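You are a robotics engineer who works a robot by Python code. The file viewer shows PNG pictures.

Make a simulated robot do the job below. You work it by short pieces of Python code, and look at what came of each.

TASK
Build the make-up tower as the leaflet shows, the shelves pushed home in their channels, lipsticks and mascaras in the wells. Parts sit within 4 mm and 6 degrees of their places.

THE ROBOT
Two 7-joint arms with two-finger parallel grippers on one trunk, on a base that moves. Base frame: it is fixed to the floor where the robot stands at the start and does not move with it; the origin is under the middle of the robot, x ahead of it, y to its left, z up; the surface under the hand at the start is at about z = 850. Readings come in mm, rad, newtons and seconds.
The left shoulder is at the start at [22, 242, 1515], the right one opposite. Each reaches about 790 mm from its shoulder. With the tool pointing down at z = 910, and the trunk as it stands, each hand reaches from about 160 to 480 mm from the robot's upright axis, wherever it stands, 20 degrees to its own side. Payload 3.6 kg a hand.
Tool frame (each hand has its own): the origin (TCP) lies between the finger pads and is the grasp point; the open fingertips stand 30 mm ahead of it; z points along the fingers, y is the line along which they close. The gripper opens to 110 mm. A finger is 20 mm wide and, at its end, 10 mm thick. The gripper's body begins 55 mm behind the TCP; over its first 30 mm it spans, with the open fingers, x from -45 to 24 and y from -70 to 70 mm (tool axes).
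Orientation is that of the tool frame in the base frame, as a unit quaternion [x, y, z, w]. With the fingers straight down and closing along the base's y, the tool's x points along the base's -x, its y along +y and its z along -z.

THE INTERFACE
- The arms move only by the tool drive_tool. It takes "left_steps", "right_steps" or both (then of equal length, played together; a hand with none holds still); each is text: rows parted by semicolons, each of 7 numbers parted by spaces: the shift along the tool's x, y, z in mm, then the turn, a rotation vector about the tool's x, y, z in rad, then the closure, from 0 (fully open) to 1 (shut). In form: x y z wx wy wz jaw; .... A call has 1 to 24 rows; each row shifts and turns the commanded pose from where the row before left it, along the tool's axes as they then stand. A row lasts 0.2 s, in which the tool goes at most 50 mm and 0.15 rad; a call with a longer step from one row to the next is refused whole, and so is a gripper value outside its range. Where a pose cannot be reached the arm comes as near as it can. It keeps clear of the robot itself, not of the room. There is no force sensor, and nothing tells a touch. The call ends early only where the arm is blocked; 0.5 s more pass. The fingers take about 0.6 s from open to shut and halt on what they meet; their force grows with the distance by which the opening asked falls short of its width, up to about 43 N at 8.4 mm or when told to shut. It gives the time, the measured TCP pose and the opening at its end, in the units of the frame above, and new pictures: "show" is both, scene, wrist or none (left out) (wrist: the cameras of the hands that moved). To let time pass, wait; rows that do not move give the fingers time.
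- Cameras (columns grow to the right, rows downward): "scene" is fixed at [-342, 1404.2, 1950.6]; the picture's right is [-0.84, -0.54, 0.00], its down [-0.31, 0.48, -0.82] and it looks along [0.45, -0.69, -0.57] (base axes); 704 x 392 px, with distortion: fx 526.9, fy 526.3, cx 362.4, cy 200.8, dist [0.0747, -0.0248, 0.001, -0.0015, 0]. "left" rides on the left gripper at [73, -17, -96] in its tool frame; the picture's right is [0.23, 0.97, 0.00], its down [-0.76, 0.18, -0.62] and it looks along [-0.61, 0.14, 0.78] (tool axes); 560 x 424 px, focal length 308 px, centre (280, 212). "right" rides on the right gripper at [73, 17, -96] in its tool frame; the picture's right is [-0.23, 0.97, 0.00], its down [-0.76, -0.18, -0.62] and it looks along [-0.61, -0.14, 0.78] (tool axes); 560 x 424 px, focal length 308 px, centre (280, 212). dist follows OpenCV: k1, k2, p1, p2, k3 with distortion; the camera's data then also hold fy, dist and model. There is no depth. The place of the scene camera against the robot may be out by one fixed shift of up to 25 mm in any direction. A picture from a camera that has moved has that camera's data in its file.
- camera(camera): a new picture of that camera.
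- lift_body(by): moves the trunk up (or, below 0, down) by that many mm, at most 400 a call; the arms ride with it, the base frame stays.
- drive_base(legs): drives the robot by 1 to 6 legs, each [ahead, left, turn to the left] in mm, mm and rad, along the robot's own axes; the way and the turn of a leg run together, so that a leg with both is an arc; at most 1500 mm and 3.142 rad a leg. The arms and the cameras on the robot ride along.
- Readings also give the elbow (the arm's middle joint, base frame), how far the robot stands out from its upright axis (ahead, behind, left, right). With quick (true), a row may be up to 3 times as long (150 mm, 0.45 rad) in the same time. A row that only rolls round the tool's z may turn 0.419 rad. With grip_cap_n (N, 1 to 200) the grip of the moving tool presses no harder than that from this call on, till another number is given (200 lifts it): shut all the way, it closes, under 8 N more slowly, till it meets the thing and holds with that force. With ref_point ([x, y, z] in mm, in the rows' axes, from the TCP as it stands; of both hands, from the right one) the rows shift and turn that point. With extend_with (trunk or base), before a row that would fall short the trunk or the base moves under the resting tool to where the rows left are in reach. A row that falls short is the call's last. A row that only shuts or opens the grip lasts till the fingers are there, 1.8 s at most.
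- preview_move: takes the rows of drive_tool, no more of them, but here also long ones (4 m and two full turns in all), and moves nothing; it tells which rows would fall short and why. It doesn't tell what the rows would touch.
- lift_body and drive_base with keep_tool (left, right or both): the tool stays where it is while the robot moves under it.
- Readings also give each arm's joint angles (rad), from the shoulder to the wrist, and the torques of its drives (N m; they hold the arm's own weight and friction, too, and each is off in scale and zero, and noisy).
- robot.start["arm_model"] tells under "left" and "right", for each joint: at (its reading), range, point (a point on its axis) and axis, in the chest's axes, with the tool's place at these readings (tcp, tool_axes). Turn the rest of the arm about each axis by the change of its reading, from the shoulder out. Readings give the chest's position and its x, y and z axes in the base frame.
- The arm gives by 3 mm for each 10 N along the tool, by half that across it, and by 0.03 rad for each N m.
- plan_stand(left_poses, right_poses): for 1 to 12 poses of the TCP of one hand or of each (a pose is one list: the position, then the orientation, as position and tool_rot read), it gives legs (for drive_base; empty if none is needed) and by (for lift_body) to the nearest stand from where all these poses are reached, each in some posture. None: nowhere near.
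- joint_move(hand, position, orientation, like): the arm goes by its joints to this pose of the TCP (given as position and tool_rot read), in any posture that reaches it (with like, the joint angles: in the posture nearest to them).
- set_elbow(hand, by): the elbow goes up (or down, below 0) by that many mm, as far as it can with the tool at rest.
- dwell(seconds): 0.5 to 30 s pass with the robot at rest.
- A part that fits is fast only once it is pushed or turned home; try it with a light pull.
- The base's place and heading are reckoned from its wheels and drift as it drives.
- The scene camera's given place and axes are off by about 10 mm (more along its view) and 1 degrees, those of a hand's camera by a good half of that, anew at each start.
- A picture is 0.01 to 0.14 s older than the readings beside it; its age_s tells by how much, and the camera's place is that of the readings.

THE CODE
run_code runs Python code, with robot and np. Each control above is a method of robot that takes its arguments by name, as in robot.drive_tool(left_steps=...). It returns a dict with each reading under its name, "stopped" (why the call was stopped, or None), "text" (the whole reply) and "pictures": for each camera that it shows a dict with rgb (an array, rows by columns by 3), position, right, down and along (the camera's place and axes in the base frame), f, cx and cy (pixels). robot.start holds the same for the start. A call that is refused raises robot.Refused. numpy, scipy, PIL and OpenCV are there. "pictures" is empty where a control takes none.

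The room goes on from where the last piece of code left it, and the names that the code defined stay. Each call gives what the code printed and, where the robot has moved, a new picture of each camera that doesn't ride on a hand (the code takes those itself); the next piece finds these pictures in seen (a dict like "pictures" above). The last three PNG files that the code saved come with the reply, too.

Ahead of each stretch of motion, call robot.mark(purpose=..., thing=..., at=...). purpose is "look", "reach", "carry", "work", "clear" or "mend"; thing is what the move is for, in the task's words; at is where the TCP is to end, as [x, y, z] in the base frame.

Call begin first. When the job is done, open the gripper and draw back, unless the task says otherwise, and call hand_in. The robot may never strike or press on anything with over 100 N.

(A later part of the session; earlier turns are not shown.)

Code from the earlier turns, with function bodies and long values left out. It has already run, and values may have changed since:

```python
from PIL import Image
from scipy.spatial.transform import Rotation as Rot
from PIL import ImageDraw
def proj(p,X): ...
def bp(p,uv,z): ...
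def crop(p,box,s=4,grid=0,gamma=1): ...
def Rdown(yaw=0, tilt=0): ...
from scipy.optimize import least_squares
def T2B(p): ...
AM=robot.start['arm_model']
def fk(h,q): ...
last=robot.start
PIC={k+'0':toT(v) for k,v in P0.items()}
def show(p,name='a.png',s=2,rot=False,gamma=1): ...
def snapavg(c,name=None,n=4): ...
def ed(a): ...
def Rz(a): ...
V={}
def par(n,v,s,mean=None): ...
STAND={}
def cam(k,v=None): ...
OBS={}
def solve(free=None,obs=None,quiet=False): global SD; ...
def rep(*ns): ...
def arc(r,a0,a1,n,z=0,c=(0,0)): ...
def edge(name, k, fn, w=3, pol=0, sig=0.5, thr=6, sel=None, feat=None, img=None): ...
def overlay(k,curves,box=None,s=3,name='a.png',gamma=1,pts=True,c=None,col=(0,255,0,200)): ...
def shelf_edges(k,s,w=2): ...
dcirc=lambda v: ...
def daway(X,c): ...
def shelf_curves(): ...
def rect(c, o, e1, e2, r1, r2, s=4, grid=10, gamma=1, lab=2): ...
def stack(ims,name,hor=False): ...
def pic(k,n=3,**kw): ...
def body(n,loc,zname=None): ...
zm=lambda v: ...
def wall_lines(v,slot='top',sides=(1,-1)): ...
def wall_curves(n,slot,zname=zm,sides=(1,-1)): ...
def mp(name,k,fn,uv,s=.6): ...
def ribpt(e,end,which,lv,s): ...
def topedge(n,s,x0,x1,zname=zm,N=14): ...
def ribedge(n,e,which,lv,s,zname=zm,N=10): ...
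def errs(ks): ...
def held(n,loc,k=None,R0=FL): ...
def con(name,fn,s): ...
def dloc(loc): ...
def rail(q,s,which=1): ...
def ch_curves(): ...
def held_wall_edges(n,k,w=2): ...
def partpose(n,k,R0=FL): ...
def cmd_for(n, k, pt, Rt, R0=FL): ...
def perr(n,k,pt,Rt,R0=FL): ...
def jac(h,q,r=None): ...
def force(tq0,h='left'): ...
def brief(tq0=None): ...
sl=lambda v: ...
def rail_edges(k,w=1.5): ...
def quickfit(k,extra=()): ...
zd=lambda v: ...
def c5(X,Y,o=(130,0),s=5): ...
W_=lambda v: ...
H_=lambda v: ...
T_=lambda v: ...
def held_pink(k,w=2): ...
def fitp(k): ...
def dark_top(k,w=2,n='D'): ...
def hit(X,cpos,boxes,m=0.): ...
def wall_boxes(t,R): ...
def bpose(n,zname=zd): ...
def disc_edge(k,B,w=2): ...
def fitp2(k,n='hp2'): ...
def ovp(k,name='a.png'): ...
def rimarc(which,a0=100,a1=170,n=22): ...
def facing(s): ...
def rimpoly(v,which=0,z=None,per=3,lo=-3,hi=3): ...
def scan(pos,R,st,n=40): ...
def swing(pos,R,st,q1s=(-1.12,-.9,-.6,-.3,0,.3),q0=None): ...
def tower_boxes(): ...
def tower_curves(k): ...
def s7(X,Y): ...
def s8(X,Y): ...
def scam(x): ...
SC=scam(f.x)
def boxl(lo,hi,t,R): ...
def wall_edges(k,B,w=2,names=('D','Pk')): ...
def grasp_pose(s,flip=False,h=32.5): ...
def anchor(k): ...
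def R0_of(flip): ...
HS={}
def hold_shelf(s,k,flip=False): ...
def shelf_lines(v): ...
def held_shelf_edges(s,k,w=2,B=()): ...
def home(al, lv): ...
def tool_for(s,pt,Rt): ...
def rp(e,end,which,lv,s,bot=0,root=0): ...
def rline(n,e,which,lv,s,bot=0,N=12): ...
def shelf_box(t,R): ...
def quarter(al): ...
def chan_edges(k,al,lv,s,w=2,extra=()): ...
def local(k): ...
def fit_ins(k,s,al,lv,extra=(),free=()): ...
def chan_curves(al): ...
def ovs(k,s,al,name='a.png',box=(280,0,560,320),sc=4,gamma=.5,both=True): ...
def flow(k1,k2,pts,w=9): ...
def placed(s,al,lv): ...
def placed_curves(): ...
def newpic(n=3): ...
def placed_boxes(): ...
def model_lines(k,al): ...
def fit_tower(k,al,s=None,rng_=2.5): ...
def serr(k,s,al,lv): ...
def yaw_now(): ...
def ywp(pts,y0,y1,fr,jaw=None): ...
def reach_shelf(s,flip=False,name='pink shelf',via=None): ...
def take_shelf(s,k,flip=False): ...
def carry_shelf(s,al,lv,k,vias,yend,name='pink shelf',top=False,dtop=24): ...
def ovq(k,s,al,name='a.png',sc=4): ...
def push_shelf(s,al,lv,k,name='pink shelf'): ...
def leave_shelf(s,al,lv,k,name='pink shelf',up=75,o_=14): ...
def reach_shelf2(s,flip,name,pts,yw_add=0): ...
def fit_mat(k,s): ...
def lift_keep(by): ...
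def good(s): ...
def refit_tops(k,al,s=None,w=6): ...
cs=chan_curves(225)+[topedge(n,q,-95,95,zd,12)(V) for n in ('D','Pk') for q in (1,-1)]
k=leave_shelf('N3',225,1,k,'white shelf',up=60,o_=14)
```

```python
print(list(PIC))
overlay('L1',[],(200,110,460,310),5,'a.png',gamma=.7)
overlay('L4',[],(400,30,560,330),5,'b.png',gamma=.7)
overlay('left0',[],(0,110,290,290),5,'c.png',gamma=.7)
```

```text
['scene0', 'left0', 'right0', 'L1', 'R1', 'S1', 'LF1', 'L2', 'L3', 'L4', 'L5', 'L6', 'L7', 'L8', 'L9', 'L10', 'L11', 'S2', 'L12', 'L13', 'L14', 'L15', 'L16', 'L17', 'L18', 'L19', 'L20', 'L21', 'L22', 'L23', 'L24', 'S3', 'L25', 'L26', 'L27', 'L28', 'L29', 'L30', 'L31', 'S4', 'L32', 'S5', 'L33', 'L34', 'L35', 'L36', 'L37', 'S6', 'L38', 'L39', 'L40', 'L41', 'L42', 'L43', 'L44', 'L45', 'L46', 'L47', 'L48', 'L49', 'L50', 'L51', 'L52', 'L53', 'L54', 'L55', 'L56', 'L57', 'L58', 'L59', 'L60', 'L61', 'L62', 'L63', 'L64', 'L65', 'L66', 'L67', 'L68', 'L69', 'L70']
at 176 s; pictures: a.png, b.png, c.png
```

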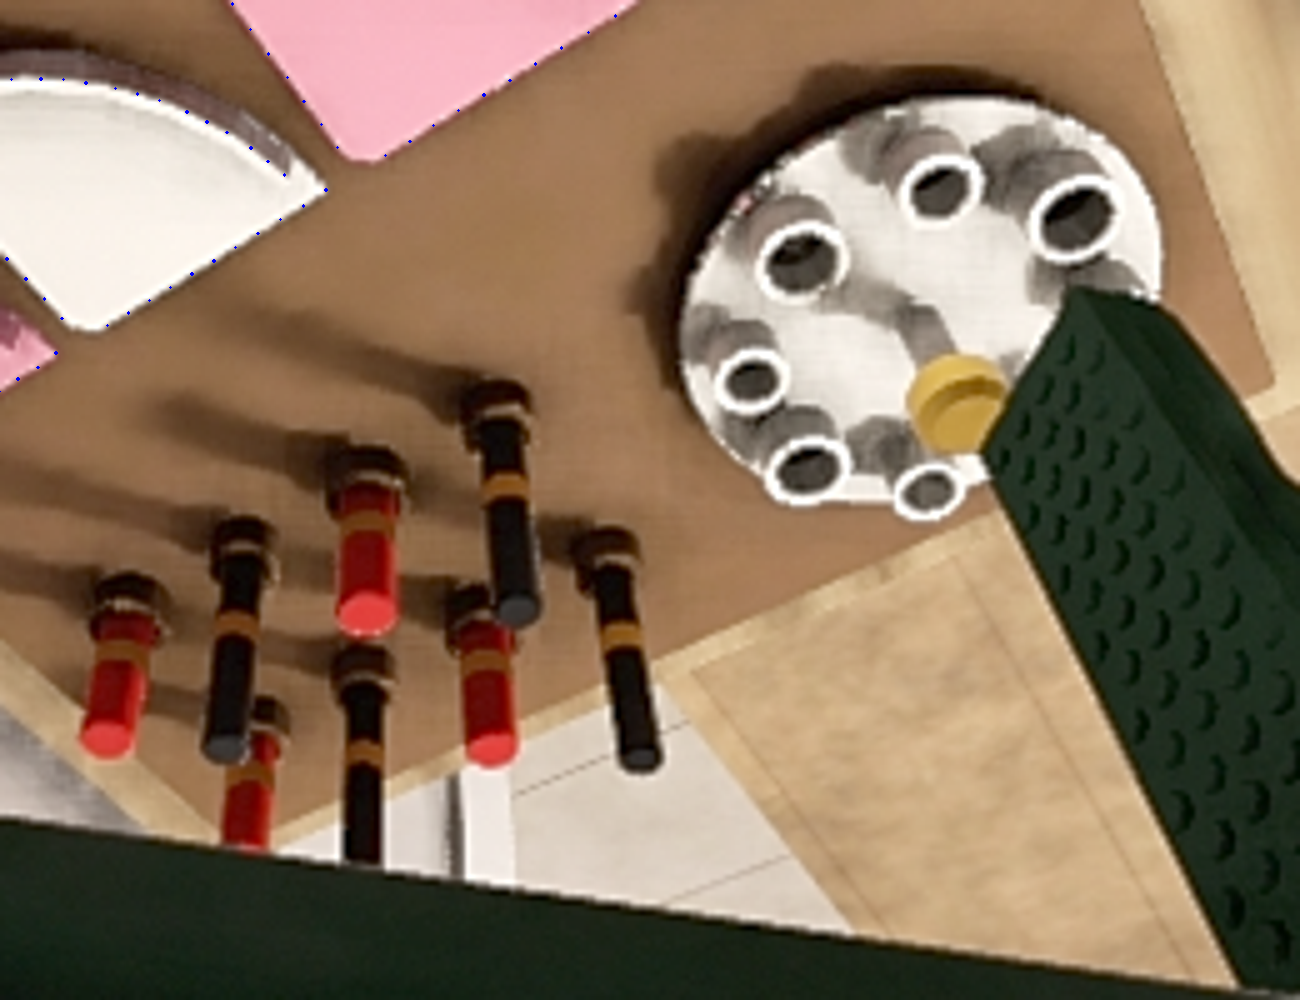

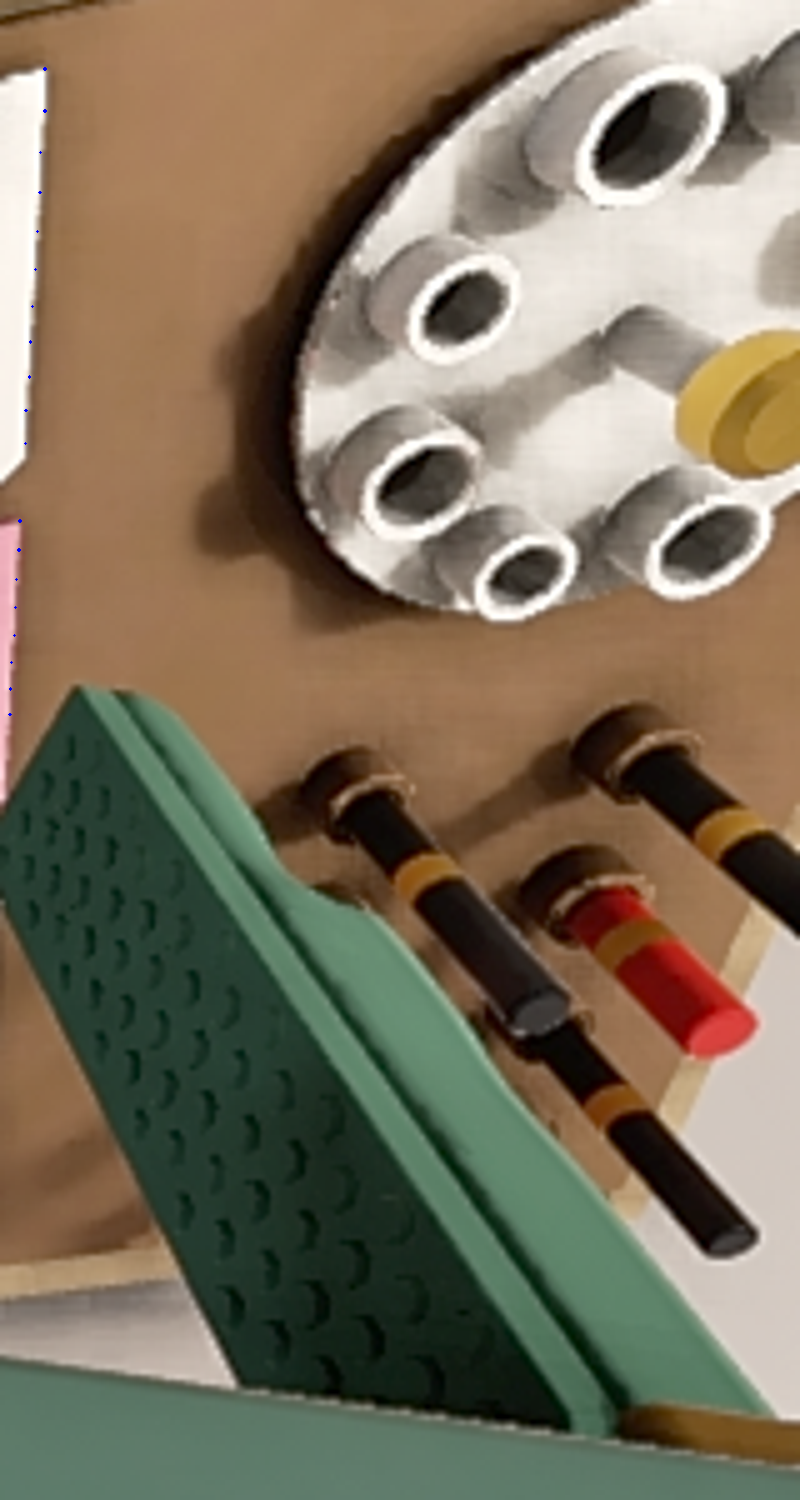

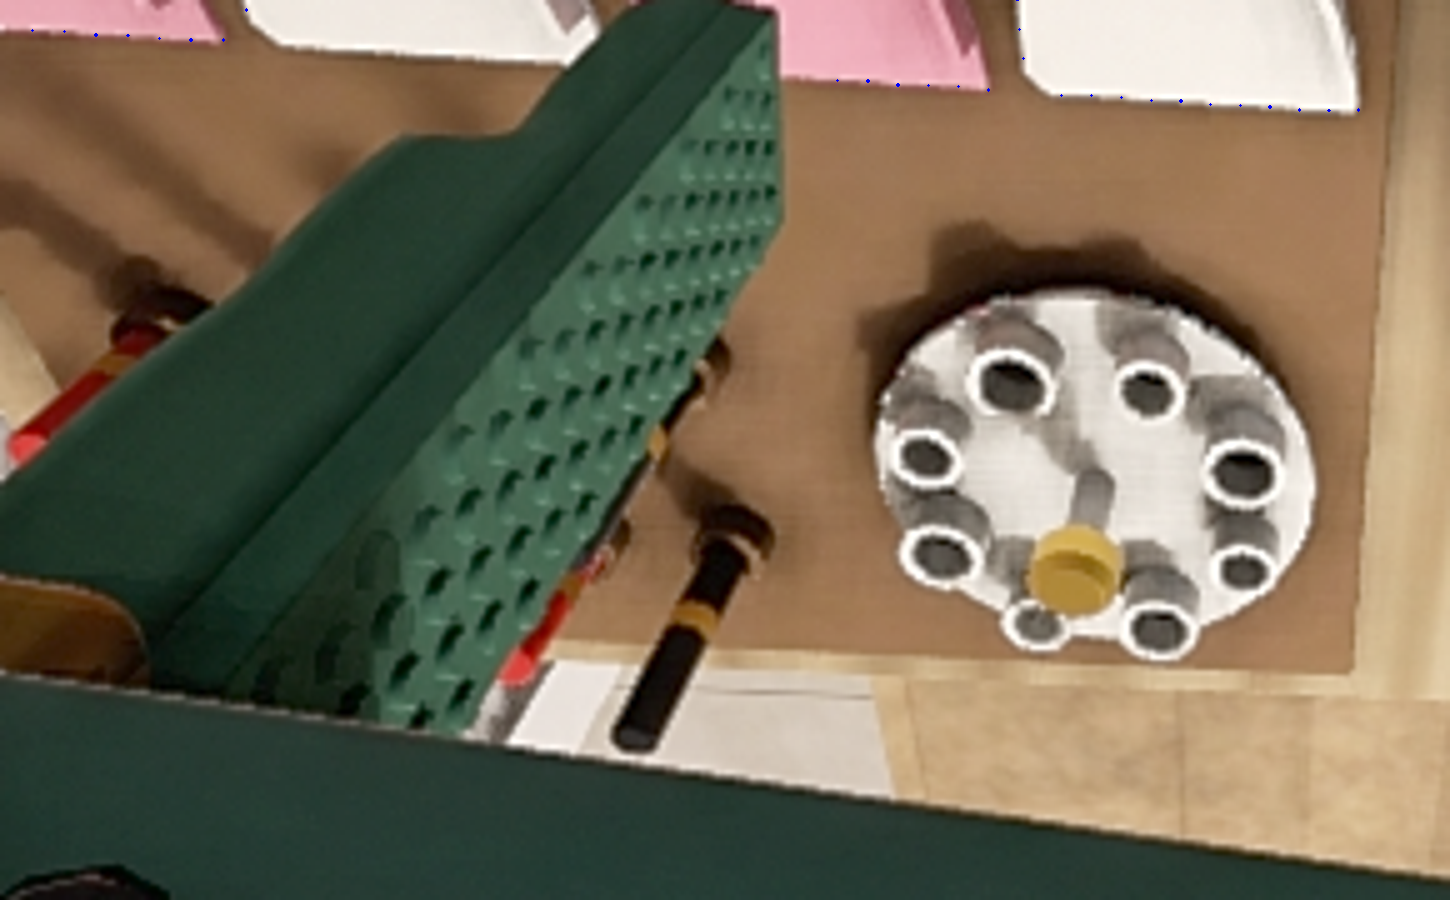

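```python
zp=lambda b,x,y,s=5:(b[0]+x/s-.5,b[1]+y/s-.5)
par('tray',[690,85,856,0,0,0],[20,20,.01,.1,1e-4,1e-4])   # bottom centre, yaw
par('tw',[55,30,14.5,12,11,8.5],[8,10,3,3,3,3])      # well ring radius, top height, outer wide, outer narrow, inner wide, inner narrow
par('tk',[75,12,16,70,12,6],[8,8,4,15,6,3])          # plate radius, plate top, knob radius, knob top, knob thickness, stem radius
def trp(fn):
    def f(v):
        a=v['tray']; R=Rot.from_euler('zyx',a[3:]).as_matrix(); return a[:3]+np.atleast_2d(np.array(fn(v),float))@R.T
    return f
wc=lambda v,a:np.r_[v['tw'][0]*np.array(ed(a)),v['tw'][1]]
picks={'L1':((200,110),{202.5:(802,260),247.5:(750,380),292.5:(807,469),337.5:(929,492),157.5:(941,190),112.5:(1076,217)}),
 'L4':((400,30),{202.5:(650,135),247.5:(465,308),292.5:(423,482),337.5:(526,575),22.5:(709,546)}),
 'left0':((0,110),{202.5:(1012,382),157.5:(1151,393),112.5:(1244,471),67.5:(1243,571),22.5:(1159,629),337.5:(1036,625),292.5:(940,554),247.5:(928,457)})}
ob=[]
for kk,(b_,d_) in picks.items():
    for a_,xy in d_.items(): mp('well%d'%a_,kk,trp(lambda v,a=a_:wc(v,a)),zp(b_,*xy),.4); ob.append('well%d@'%a_+kk)
mp('knob','left0',trp(lambda v:[0,0,v['tk'][3]]),zp((0,110),1075,580),.5); mp('knob','L1',trp(lambda v:[0,0,v['tk'][3]]),zp((200,110),963,415),.7); ob+=['knob@left0','knob@L1']
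solve(['tray','tw','tk'],ob); rep('tray','tw','tk')
CO=['a0','a1','a2','a3','b0','b1','b2','b3']; isL=lambda n:int(n[1])%2==1
for n_ in CO: par(n_,[640 if n_[0]=='a' else 712,-40-58*int(n_[1])],[15,15])
par('cos',[856+75,856+110,10,7.5,856+15],[20,20,2,2,8])
ctop=lambda n:(lambda v:np.array([[*v[n],v['cos'][0 if isL(n) else 1]]]))
pk={'L1':((200,110),{'a0':(518,609),'a1':(365,612),'a2':(226,748),'a3':(107,740),'b0':(641,758),'b1':(491,748)}),'L4':((400,30),{'a0':(540,1010),'b1':(722,1035),'b2':(730,1240)}),'left0':((0,110),{'b0':(634,735),'a3':(25,447),'b1':(515,670)})}
ob2=[]
for kk,(b_,d_) in pk.items():
    for n_,xy in d_.items(): mp('top'+n_,kk,ctop(n_),zp(b_,*xy),.5); ob2.append('top'+n_+'@'+kk)
hold_={'L1':((200,110),{'a0':(498,420),'a1':(367,490),'a2':(243,555),'a3':(127,615),'b0':(609,565),'b2':(362,682),'b3':(260,725)}),'L4':((400,30),{'a0':(372,808),'b0':(655,765),'b1':(602,905)})}
for kk,(b_,d_) in hold_.items():
    for n_,xy in d_.items(): mp('hol'+n_,kk,lambda v,n=n_:np.array([[*v[n],v['cos'][4]]]),zp(b_,*xy),1); ob2.append('hol'+n_+'@'+kk)
solve(CO+['cos'],ob2); rep(*CO,'cos')
```

```text
iters 5 n 42 rms 62.95 med 0.58
tray [673.818, 92.748, 856.0, -0.017, -0.0, -0.0] +- [1.317, 0.251, 0.01, 0.004, 0.0, 0.0]
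tw [54.039, 30.759, 14.5, 12.0, 11.0, 8.5] +- [0.292, 1.64, 3.0, 3.0, 3.0, 3.0]
tk [75.0, 12.0, 16.0, 62.746, 12.0, 6.0] +- [8.0, 8.0, 4.0, 1.725, 6.0, 3.0]
iters 11 n 44 rms 1.47 med 0.63
a0 [638.662, -36.069] +- [0.93, 0.929]
a1 [635.948, -87.256] +- [1.326, 1.063]
a2 [636.84, -139.21] +- [1.252, 1.164]
a3 [632.754, -194.367] +- [1.225, 1.541]
b0 [712.275, -36.693] +- [1.336, 0.805]
b1 [712.608, -87.736] +- [1.406, 1.412]
b2 [712.099, -140.127] +- [1.312, 1.763]
b3 [706.277, -186.124] +- [2.705, 2.498]
cos [925.827, 954.267, 10.0, 7.5, 867.407] +- [1.436, 1.084, 2.0, 2.0, 1.463]
at 176 s; pictures: none, as the robot has not moved
```

```python
def resid(obs):
    for o_ in obs:
        kk,fn,uv,nr,s_=OBS[o_]; d=proj(cam(kk),fn(V))-uv
        print(o_,d.round(1).ravel() if nr is None else ((d*nr).sum(1).mean().round(2),(d*nr).sum(1).std().round(2),len(d)))
resid(ob+ob2)
```

```text
well202@L1 [-0.1  0.2]
well247@L1 [ 0.2 -0.3]
well292@L1 [-0.2  0.1]
well337@L1 [-0.3 -0.3]
well157@L1 [-0.2 -0.1]
well112@L1 [0.1 0. ]
well202@L4 [-46.4  70.5]
well247@L4 [10.8 54. ]
well292@L4 [55.8 13.2]
well337@L4 [ 71.7 -33.5]
well22@L4 [ 51.  -65.8]
well202@left0 [0.1 0.4]
well157@left0 [-0.2 -0.2]
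well112@left0 [0.2 0.4]
well67@left0 [0.2 0. ]
well22@left0 [-0.2  0.2]
well337@left0 [ 0.2 -0.2]
well292@left0 [0.3 0.2]
well247@left0 [-0.3 -0.3]
knob@left0 [-0.2  0.1]
knob@L1 [ 0.2 -0.4]
topa0@L1 [0.1 0.3]
topa1@L1 [-0.  -0.1]
topa2@L1 [-0.1 -0.2]
topa3@L1 [-2.9 -0.1]
topb0@L1 [-0.1 -0.1]
topb1@L1 [0.7 0.8]
topa0@L4 [-0.2 -0. ]
topb1@L4 [ 0.2 -0.1]
topb2@L4 [-0.2  0. ]
topb0@left0 [0.1 0.4]
topa3@left0 [0.4 0.1]
topb1@left0 [-2.1 -1. ]
hola0@L1 [0.6 1.9]
hola1@L1 [0.  0.7]
hola2@L1 [0.6 1.1]
hola3@L1 [-2.   0.8]
holb0@L1 [0.  1.2]
holb2@L1 [0.9 1.1]
holb3@L1 [-0.2  0.3]
hola0@L4 [-1.9 -0.7]
holb0@L4 [-3.1 -0.7]
holb1@L4 [-2.  -0.8]
at 176 s; pictures: none, as the robot has not moved
```

```python
for o_ in [o for o in OBS if o.startswith('well') and o.endswith('@L4')]+['topa3@left0','topb1@left0']: OBS.pop(o_)
for a_,xy in picks['L4'][1].items(): mp('well%d'%((a_-90)%360),'L4',trp(lambda v,a=a_-90:wc(v,a)),zp((400,30),*xy),.4)
tobs=lambda:[o for o in OBS if o.startswith(('well','knob','tr_'))]
solve(['tray','tw','tk'],tobs()); rep('tray','tw','tk')
WA=[22.5+45*i for i in range(8)]
def wring(i,inner,n=16,dz=0): return lambda v:arc(v['tw'][2+i%2+2*inner],0,360*(1-1/n),n,v['tw'][1]+dz,wc(v,WA[i])[:2])
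def tray_curves(T=trp): 
    cl=lambda X:np.vstack([X,X[:1]])
    return [cl(T(wring(i,j,24))(V)) for i in range(8) for j in (0,1)]+[T(lambda v:arc(v['tk'][0],0,360,60,v['tk'][1]))(V),T(lambda v:arc(v['tk'][2],0,360,30,v['tk'][3]))(V),T(lambda v:arc(v['tk'][2],0,360,30,v['tk'][3]-v['tk'][4]))(V),T(lambda v:arc(v['tk'][5],0,360,30,v['tk'][1]))(V)]
ob2=[o for o in ob2 if o in OBS]; solve(CO+['cos'],ob2); rep(*CO,'cos')
def cos_curves(names=None):
    out=[]
    for n_ in names or CO:
        r_=V['cos'][2 if isL(n_) else 3]; h_=V['cos'][0 if isL(n_) else 1]
        out+=[arc(r_,0,360,20,h_,V[n_]),arc(r_+3,0,360,20,V['cos'][4],V[n_])]
    return out
overlay('L1',tray_curves()+cos_curves(),(200,110,460,310),5,'a.png',gamma=.7,pts=False)
overlay('L4',tray_curves()+cos_curves(),(400,30,560,330),5,'b.png',gamma=.7,pts=False)
overlay('L2',tray_curves()+cos_curves(),(380,0,560,160),6,'c.png',gamma=.7,pts=False)
```

```text
iters 4 n 42 rms 0.81 med 0.56
tray [675.531, 92.548, 856.0, -0.016, -0.0, -0.0] +- [0.48, 0.206, 0.01, 0.003, 0.0, 0.0]
tw [54.124, 29.163, 14.5, 12.0, 11.0, 8.5] +- [0.179, 0.625, 3.0, 3.0, 3.0, 3.0]
tk [75.0, 12.0, 16.0, 60.867, 12.0, 6.0] +- [8.0, 8.0, 4.0, 1.073, 6.0, 3.0]
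iters 6 n 40 rms 0.93 med 0.33
a0 [638.898, -36.305] +- [0.927, 0.925]
a1 [637.103, -88.079] +- [1.354, 1.082]
a2 [637.111, -139.457] +- [1.245, 1.159]
a3 [636.355, -191.869] +- [1.395, 1.483]
b0 [712.616, -36.883] +- [1.331, 0.801]
b1 [713.876, -89.568] +- [1.422, 1.392]
b2 [712.429, -140.566] +- [1.305, 1.751]
b3 [706.889, -186.651] +- [2.705, 2.499]
cos [924.156, 953.969, 10.0, 7.5, 866.632] +- [1.467, 1.078, 2.0, 2.0, 1.454]
at 176 s; pictures: a.png, b.png, c.png
```

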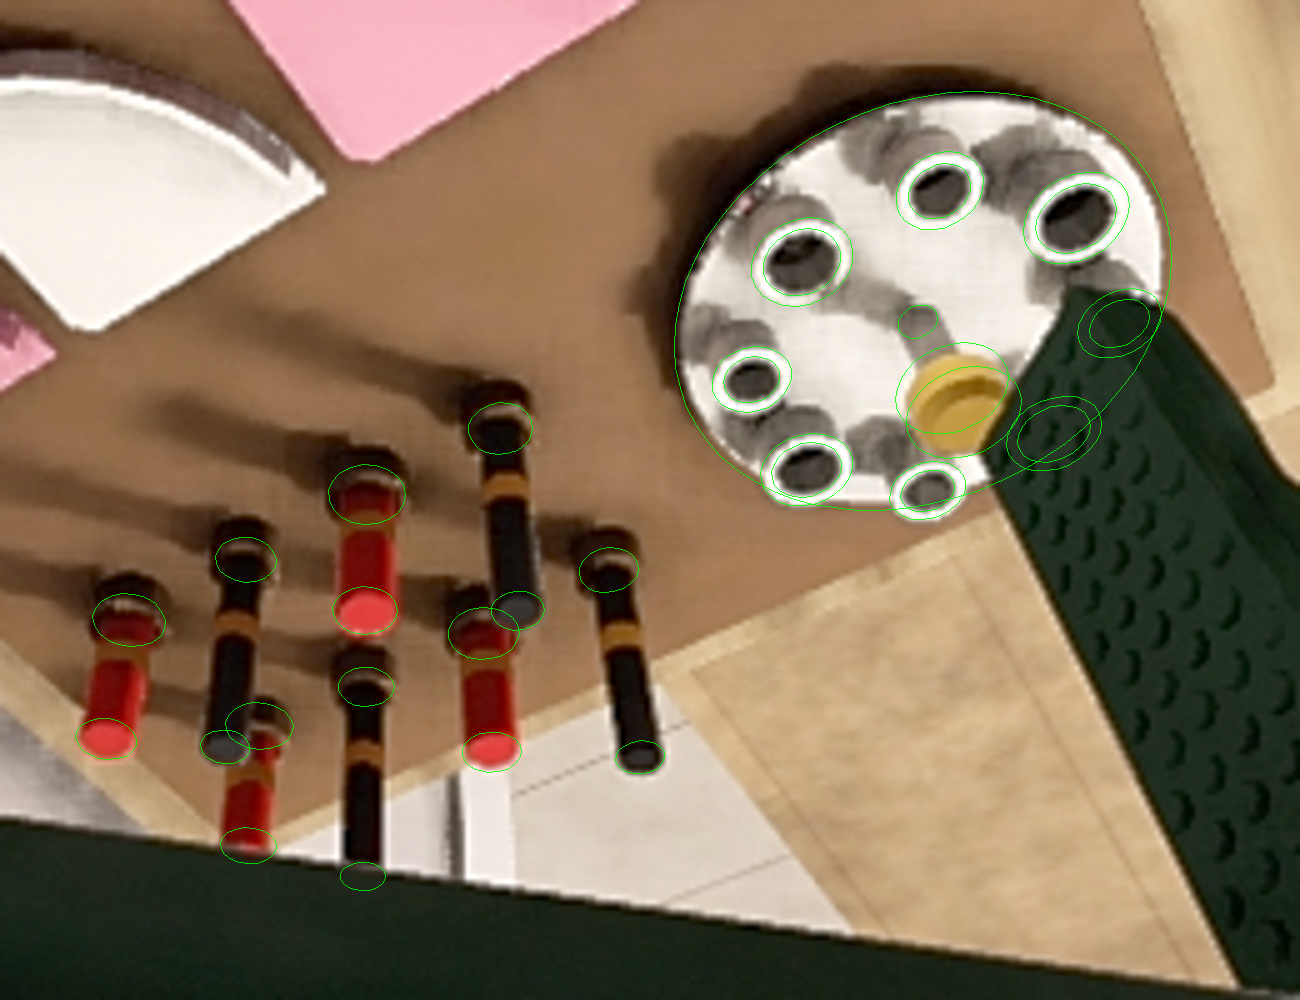

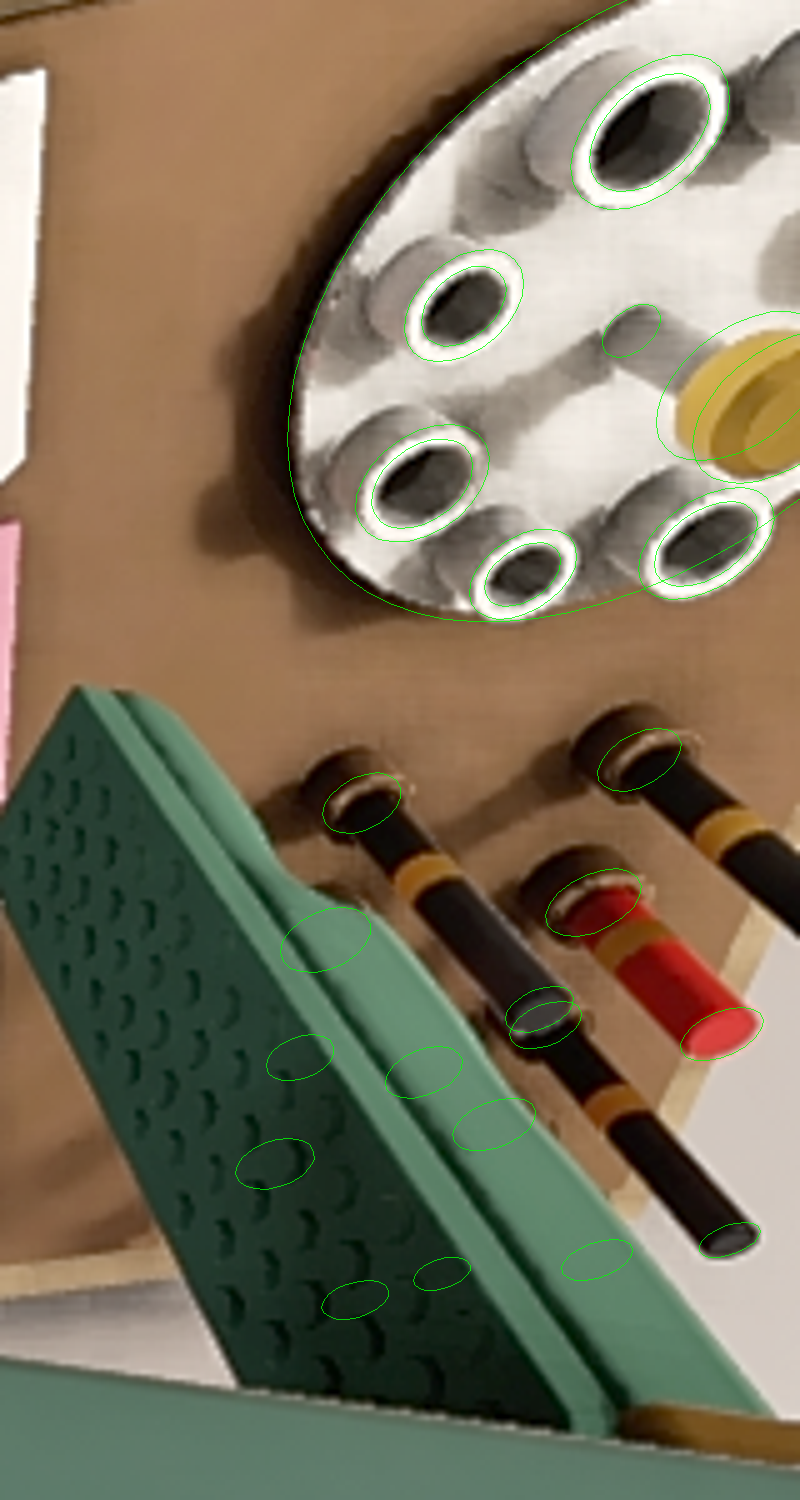

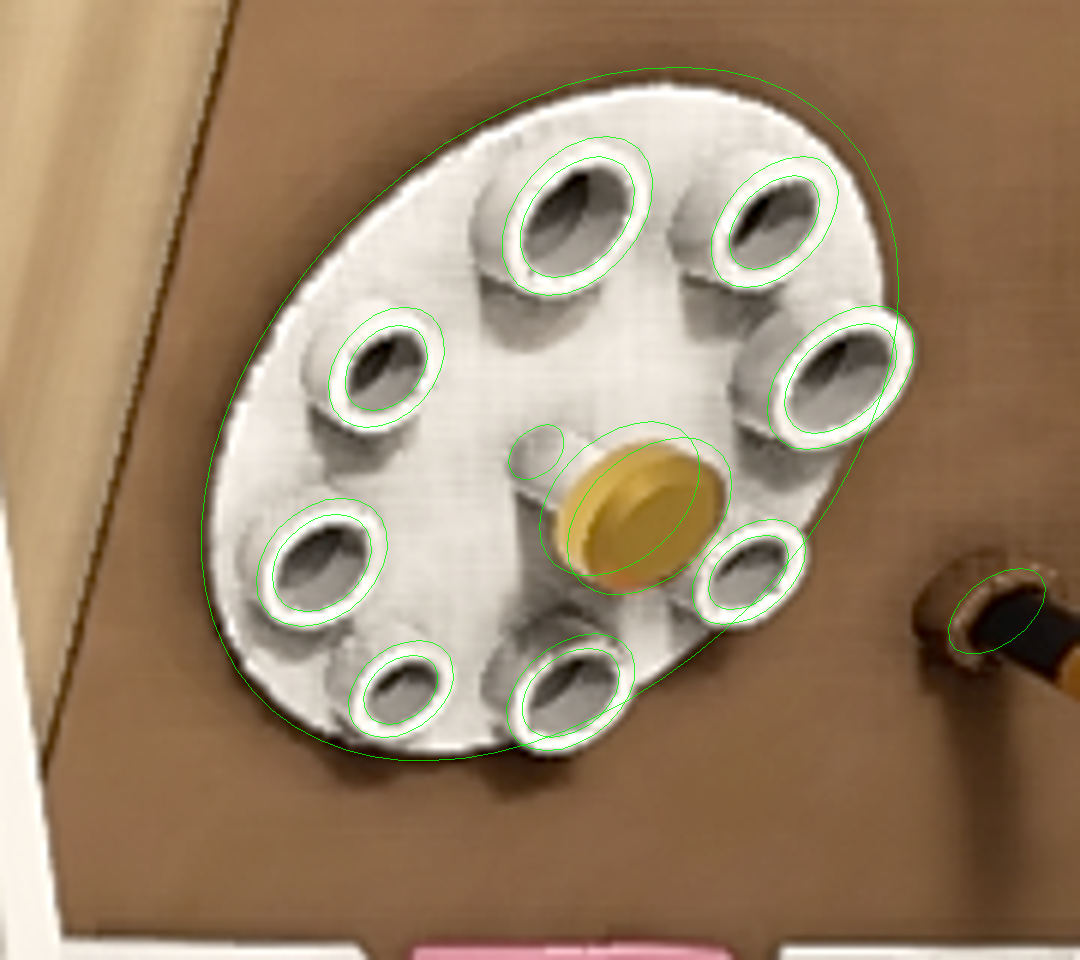

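```python
V['b3'][:]=[711,-192]
RTB=Rz(np.radians(8.6)); print(T2B([1,0,0]),RTB@[1,0,0])
def bp_(p,R): return [round(float(x),1) for x in T2B(p)]+[round(float(x),5) for x in Rot.from_matrix(np.array([T2B(R[:,i]) for i in range(3)]).T).as_quat()]
def ps(poses):
    r_=robot.plan_stand(left_poses=[bp_(*q) for q in poses]); return r_['text']
print('tray',ps([((675.5,92.5,925),Rdown(0))]))
for n_ in ['a0','a1','a3','b0','b1','b3']:
    print(n_,ps([((*V[n_],930),Rdown(0))]))
print('all',ps([((*V[n_],930),Rdown(0)) for n_ in ['a1','a3','b1','b3']]+[((430,341,1150),Rdown(0))]))
```

```text
[0.98875638 0.14953534 0.        ] [0.98875638 0.14953534 0.        ]
tray legs: []
by: -400.0
a0 legs: []
by: -400.0
a1 legs: []
by: -400.0
a3 legs: [[75.0, -75.0, 0.0]]
by: -400.0
b0 legs: []
by: -500.0
b1 legs: [[0.0, 0.0, -0.524]]
by: -400.0
b3 legs: [[75.0, -75.0, 0.0], [0.0, 0.0, -0.524]]
by: -400.0
all legs: [[0.0, 0.0, -0.524]]
by: -400.0
at 176 s; pictures: scene
```

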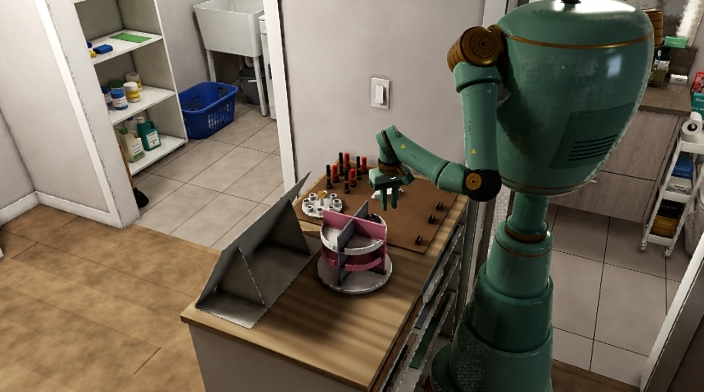

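```python
print(robot.start['text'][:3000]); print([k_ for k_ in robot.start])
p_=snapavg('scene','S7',4)
stack([crop(PIC['scene0'],(330,200,704,392),3,gamma=.6),crop(PIC['S7'],(330,200,704,392),3,gamma=.6)],1).save('a.png') if False else None
im=Image.new('RGB',(1122,1152)); im.paste(crop(PIC['scene0'],(330,200,704,392),3,gamma=.6),(0,0)); im.paste(crop(PIC['S7'],(330,200,704,392),3,gamma=.6),(0,576)); im.save('a.png')
for kk in PIC:
    if kk[0] in 'Ll':
        try:
            c_=cam(kk); X=np.array([[250,44,250]]); uv=proj(c_,X)[0]; dep=((X-c_['position'])@c_['along'])[0]
            if 0<uv[0]<560 and 0<uv[1]<270 and dep>0: print(kk,c_['position'].round(),uv.round())
        except Exception as e_: pass
```

```text
time_s: 0.0
left_position: [386.2, 248.7, 1186.3]
left_tool_rot: [0.0, 1.0, 0.0, 0.0]
left_opening: 110.0
left_joint angles: [0.428, 0.564, -0.471, 1.93, 1.843, -2.639, 1.738]
left_joint torques: [11.36, 3.78, 3.9, 4.52, 0.03, 0.08, -0.09]
left_elbow: [158.0, 396.3, 1278.6]
right_position: [282.7, -26.8, 1096.9]
right_tool_rot: [0.0, 1.0, 0.0, -0.001]
right_opening: 110.0
right_joint angles: [0.113, -0.028, -0.724, 1.845, 1.068, -2.536, 1.756]
right_joint torques: [7.71, -4.68, -0.04, 3.59, -0.05, 0.07, 0.14]
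right_elbow: [77.5, -214.5, 1208.5]
trunk travel left (down, up): [-629.0, 135.0]
robot x, y, heading: [-3.2, 0.6, 0.002]
stands out: [438.0, 275.0, 473.0, 305.0]
chest position: [1.3, 0.7, 1515.0]
chest axes: [[1.0, 0.0, -0.0046], [0.0, 1.0, -0.0001], [0.0046, 0.0001, 1.0]]
['stopped', 'text', 'time_s', 'left_position', 'left_tool_rot', 'left_opening', 'left_joint angles', 'left_joint torques', 'left_elbow', 'right_position', 'right_tool_rot', 'right_opening', 'right_joint angles', 'right_joint torques', 'right_elbow', 'trunk travel left (down, up)', 'robot x, y, heading', 'stands out', 'chest position', 'chest axes', 'pictures', 'arm_model']
LF1 [ 803.  497. 1318.] [393. 149.]
L2 [ 795.  359. 1317.] [359. 147.]
L3 [ 577.  388. 1253.] [321. 132.]
L4 [ 420.  266. 1228.] [238.  73.]
L7 [ 408.  426. 1154.] [197. 109.]
L8 [ 411.  426. 1131.] [194. 112.]
L9 [ 411.  424. 1127.] [194. 112.]
L10 [ 411.  424. 1127.] [194. 112.]
L11 [ 412.  425. 1129.] [196. 111.]
L12 [ 411.  432. 1130.] [195. 110.]
L13 [ 412.  428. 1132.] [195. 115.]
L14 [ 412.  425. 1150.] [197. 107.]
L15 [ 410.  422. 1144.] [193. 122.]
L16 [ 410.  423. 1134.] [192. 123.]
L17 [ 410.  421. 1129.] [191. 126.]
L18 [ 410.  423. 1129.] [192. 124.]
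L19 [ 411.  423. 1188.] [199. 103.]
L20 [ 269.  143. 1184.] [262.   8.]
L21 [ 271.  144. 1112.] [260.  14.]
L22 [ 494.  361. 1320.] [353.  79.]
L23 [ 496.  361. 1225.] [360.  92.]
L24 [ 498.  361. 1169.] [365.  99.]
L25 [ 495.  360. 1222.] [361.  92.]
L26 [ 494.  372. 1217.] [361.  95.]
L27 [ 517.  371. 1216.] [362. 100.]
L28 [ 517.  360. 1142.] [363. 108.]
L29 [ 517.  360. 1126.] [364. 111.]
L30 [ 517.  361. 1128.] [364. 110.]
L31 [ 507.  385. 1212.] [321. 125.]
L32 [ 396.  205. 1018.] [260.  80.]
L33 [395. 206. 979.] [262.  84.]
L34 [ 377.  486. 1058.] [322. 156.]
L35 [ 390.  477. 1054.] [315. 154.]
L36 [ 396.  468. 1055.] [314. 155.]
L37 [ 398.  468. 1054.] [315. 155.]
L38 [ 394.  471. 1055.] [315. 155.]
L39 [ 386.  478. 1128.] [316. 144.]
L40 [ 508.   99. 1017.] [198.  66.]
L41 [510. 100. 980.] [192.  70.]
L42 [ 295.  303. 1055.] [170.  18.]
L43 [ 303.  308. 1054.] [163.  18.]
L44 [ 292.  299. 1129.] [179.  15.]
L52 [ 573.  389. 1136.] [474.   7.]
L53 [ 565.  382. 1056.] [485.   9.]
L54 [ 558.  374. 1054.] [481.   8.]
L55 [ 562.  378. 1185.] [458.   4.]
L61 [ 394.   99. 1017.] [236.  37.]
L62 [394. 101. 980.] [234.  40.]
L63 [ 390.  476. 1116.] [317. 146.]
L64 [ 398.  468. 1114.] [314. 145.]
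L65 [ 394.  472. 1187.] [313. 136.]
L68 [ 295.  300. 1116.] [177.  14.]
L69 [ 303.  307. 1113.] [171.  12.]
L70 [ 293.  297. 1173.] [183.  10.]
at 176 s; pictures: a.png
```

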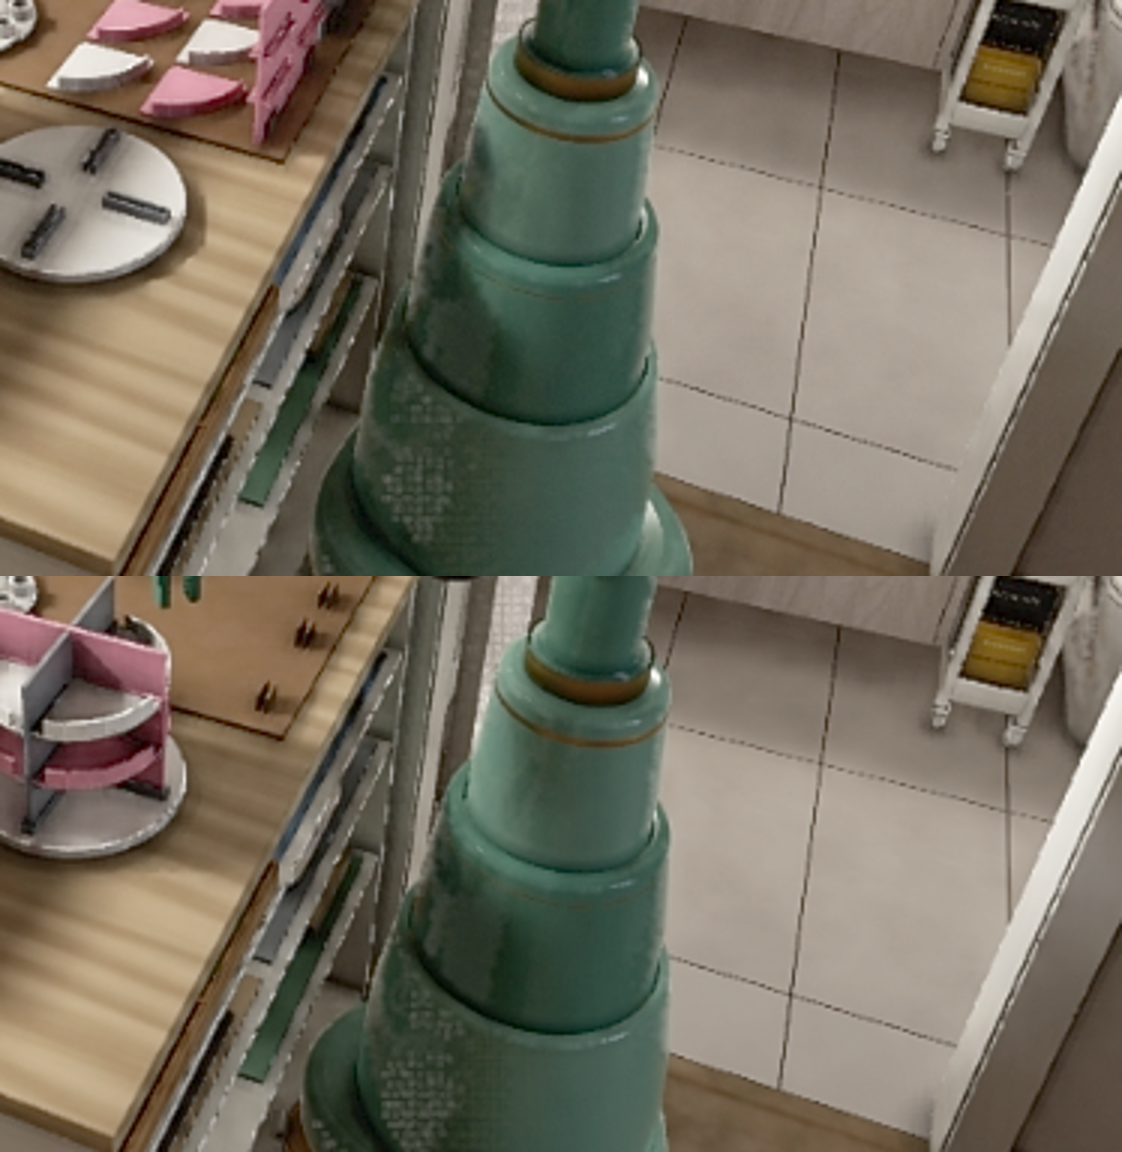

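```python
c_=dict(SC); c_['rgb']=PIC['S7']['rgb']
for nm,uv in [('jamb R foot',(640,389)),('sill L',(553,360)),('sill R',(639,388)),('wall corner L',(470,330))]:
    print(nm,bp(c_,uv,0).round())
im=crop(PIC['S7'],(400,0,704,392),3,gamma=.7); d=ImageDraw.Draw(im,'RGBA')
for u_ in (-600,-500,-400,-300,200,300):
    for v_,col in ((-290,(0,255,0,255)),):
        X=np.array([[u_,v_,z_] for z_ in np.linspace(0,1700,20)]); uv=(proj(c_,X)-[400,0]+.5)*3; d.line([tuple(x) for x in uv],fill=col); d.text(tuple(uv[3]),str(u_),fill=(255,255,0))
X=np.array([[u_,-290,0] for u_ in np.linspace(-700,400,20)]); d.line([tuple(x) for x in (proj(c_,X)-[400,0]+.5)*3],fill=(0,255,255))
im.save('a.png')
```

```text
jamb R foot [-570. -332.    0.]
sill L [-222. -335.    0.]
sill R [-566. -335.    0.]
wall corner L [ 159. -354.    0.]
at 176 s; pictures: a.png
```

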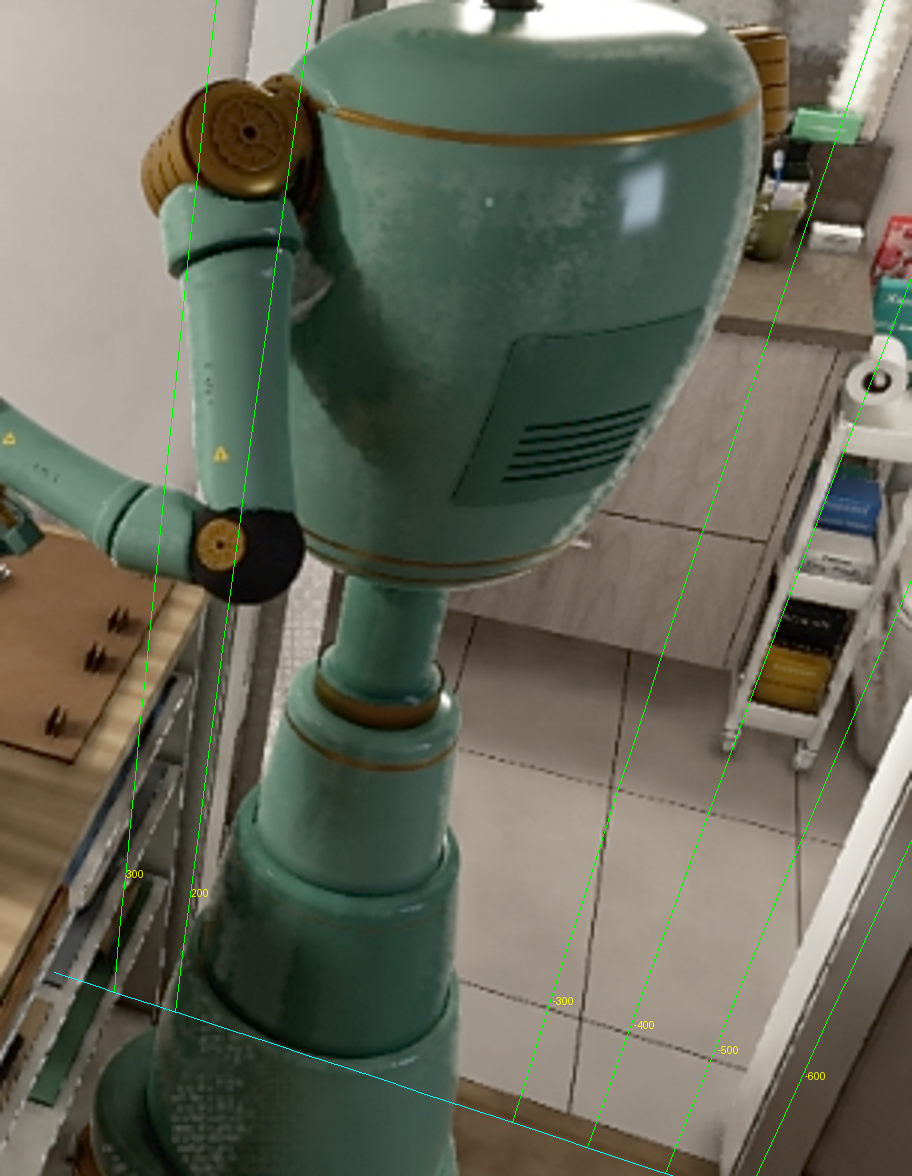

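```python
print({a:b for a,b in STAND.items() if b}); print([ (n_,V[n_].round(4)) for n_ in set(STAND.values()) if n_])
print(np.array(AM['left']['point']).round().tolist(), AM['left']['tcp'])
LO,HI=np.array(AM['left']['range']).T
def Rt_(az,th,top=True):
    # fingers lean by th toward azimuth az; camera on top (far side) or underneath (near side)
    return Rdown(az+180,-th) if top else Rdown(az,th)
def survey(pos,R,st,q0=None,q3s=np.arange(-1.0,1.9,.35),verbose=False):
    Rc_=Rot.from_euler('z',st[2],degrees=True).as_matrix(); c_=np.array([st[0],st[1],st[3]]); p=Rc_.T@(np.array(pos)-c_); Rt=Rc_.T@R; out=[]
    for q3 in q3s:
        best=None
        for q7 in (0,2,-2):
            x0=np.array([.4,.5,1.3,.5,-1.7,q7])
            def f(x):
                a,b,_=fk('left',np.r_[x[:2],q3,x[2:]]); return np.r_[a-p,200*Rot.from_matrix(b@Rt.T).as_rotvec()]
            s_=least_squares(f,x0,max_nfev=40); e=np.linalg.norm(s_.fun)
            if e<.5: best=s_.x; break
        if best is None: continue
        q=np.r_[best[:2],q3,best[2:]]; q=(q+np.pi)%(2*np.pi)-np.pi; m=np.minimum(q-LO,HI-q).min(); out.append((m,q,(fk('left',q)[2]@Rc_.T+c_)[3]))
    if not out: return 'none'
    ok=[o for o in out if o[0]>.08]; b=max(out,key=lambda o:o[0])
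    return '%d ok; best %.2f q %s elb %s'%(len(ok),b[0],b[1].round(2),b[2].round())
st=(-23.2,43.7,-77,1440)
for top in (False,True):
    print('camera on top',top)
    print('tray',survey((675.5,92.5,925),Rt_(0,0,top),st))
    print('tray@',survey((430,341,1130),Rt_(0,0,top),st))
    print('b3',survey((711,-192,930),Rt_(-29,22,top),st))
    for az in (0,45):
        print('well',az,survey((380,320,1190),Rt_(az,22,top),st))
        print('well',az,survey((480,362,1190),Rt_(az,22,top),st))
```

```text
{'left0': 'od0', 'L1': 'od1', 'LF1': 'od1'}
[('od0', array([-2.1723,  1.5948, -0.0213])), ('od1', array([1.0352, 0.8058, 0.    ]))]
[[20.0, 174.0, 0.0], [20.0, 242.0, 0.0], [52.0, 292.0, -72.0], [156.0, 397.0, -235.0], [242.0, 357.0, -217.0], [385.0, 250.0, -137.0], [385.0, 250.0, -192.0]] [385.6, 249.9, -326.6]
camera on top False
tray 9 ok; best 0.89 q [-0.06  0.55  1.1   0.93  0.82 -1.69  0.66] elb [ 397.  123. 1188.]
tray@ 1 ok; best 0.20 q [-0.76 -0.1   1.8   2.06  1.97 -2.66  1.02] elb [ 163.  293. 1218.]
b3 9 ok; best 0.48 q [ 0.85  0.43  1.8   0.51 -0.74 -0.83 -0.19] elb [ 413.  -80. 1255.]
well 0 0 ok; best -0.13 q [-0.99 -0.53  1.8   2.42  1.74 -1.8   0.53] elb [  32.  283. 1291.]
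well 0 1 ok; best 0.17 q [-0.99 -0.16  1.8   2.1   1.72 -1.9   0.59] elb [ 136.  332. 1273.]
well 45 0 ok; best -0.13 q [-1.28 -0.45  1.45  2.54 -2.8   1.77 -2.6 ] elb [  46.  328. 1354.]
well 45 1 ok; best 0.31 q [-0.84 -0.07  1.8   2.2   1.55 -2.31  1.61] elb [ 171.  313. 1237.]
camera on top True
tray 4 ok; best 0.89 q [-0.13  1.35 -1.    0.93 -1.04  0.67  0.25] elb [ 509.  143. 1346.]
tray@ 2 ok; best 0.27 q [ 2.69  1.29  1.1   2.06  1.36  1.05 -2.39] elb [ 519.  134. 1501.]
b3 6 ok; best 0.48 q [ 0.53  0.83 -0.65  0.51  1.25 -0.8  -2.52] elb [ 4.600e+02 -1.000e+00  1.259e+03]
well 0 0 ok; best -0.13 q [-0.99 -0.53  1.8   2.42  1.74 -1.8  -2.61] elb [  32.  283. 1291.]
well 0 1 ok; best 0.17 q [-0.99 -0.16  1.8   2.1   1.72 -1.9  -2.55] elb [ 136.  332. 1273.]
well 45 0 ok; best -0.03 q [-0.86 -0.43  1.8   2.54  1.57 -2.22 -1.54] elb [  64.  277. 1252.]
well 45 1 ok; best 0.31 q [-0.84 -0.07  1.8   2.2   1.55 -2.3  -1.53] elb [ 170.  313. 1237.]
at 176 s; pictures: none, as the robot has not moved
```

```python
ims=[]
for kk in ('LF1','L3','L39','L65'):
    ims.append(crop(PIC[kk],(0,0,560,330),1,gamma=.55).resize((700,412)))
o_=Image.new('RGB',(1400,824))
for i,im in enumerate(ims): o_.paste(im,((i%2)*700,(i//2)*412))
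o_.save('a.png')
ims=[crop(PIC[kk],(0,0,560,330),1,gamma=.55).resize((700,412)) for kk in ('L20','L21','R1','right0')]
o_=Image.new('RGB',(1400,824))
for i,im in enumerate(ims): o_.paste(im,((i%2)*700,(i//2)*412))
o_.save('b.png')
p_=snapavg('right','R2',3); show(p_,'c.png',2,gamma=.6)
```

```text
at 176 s; pictures: a.png, b.png, c.png
```

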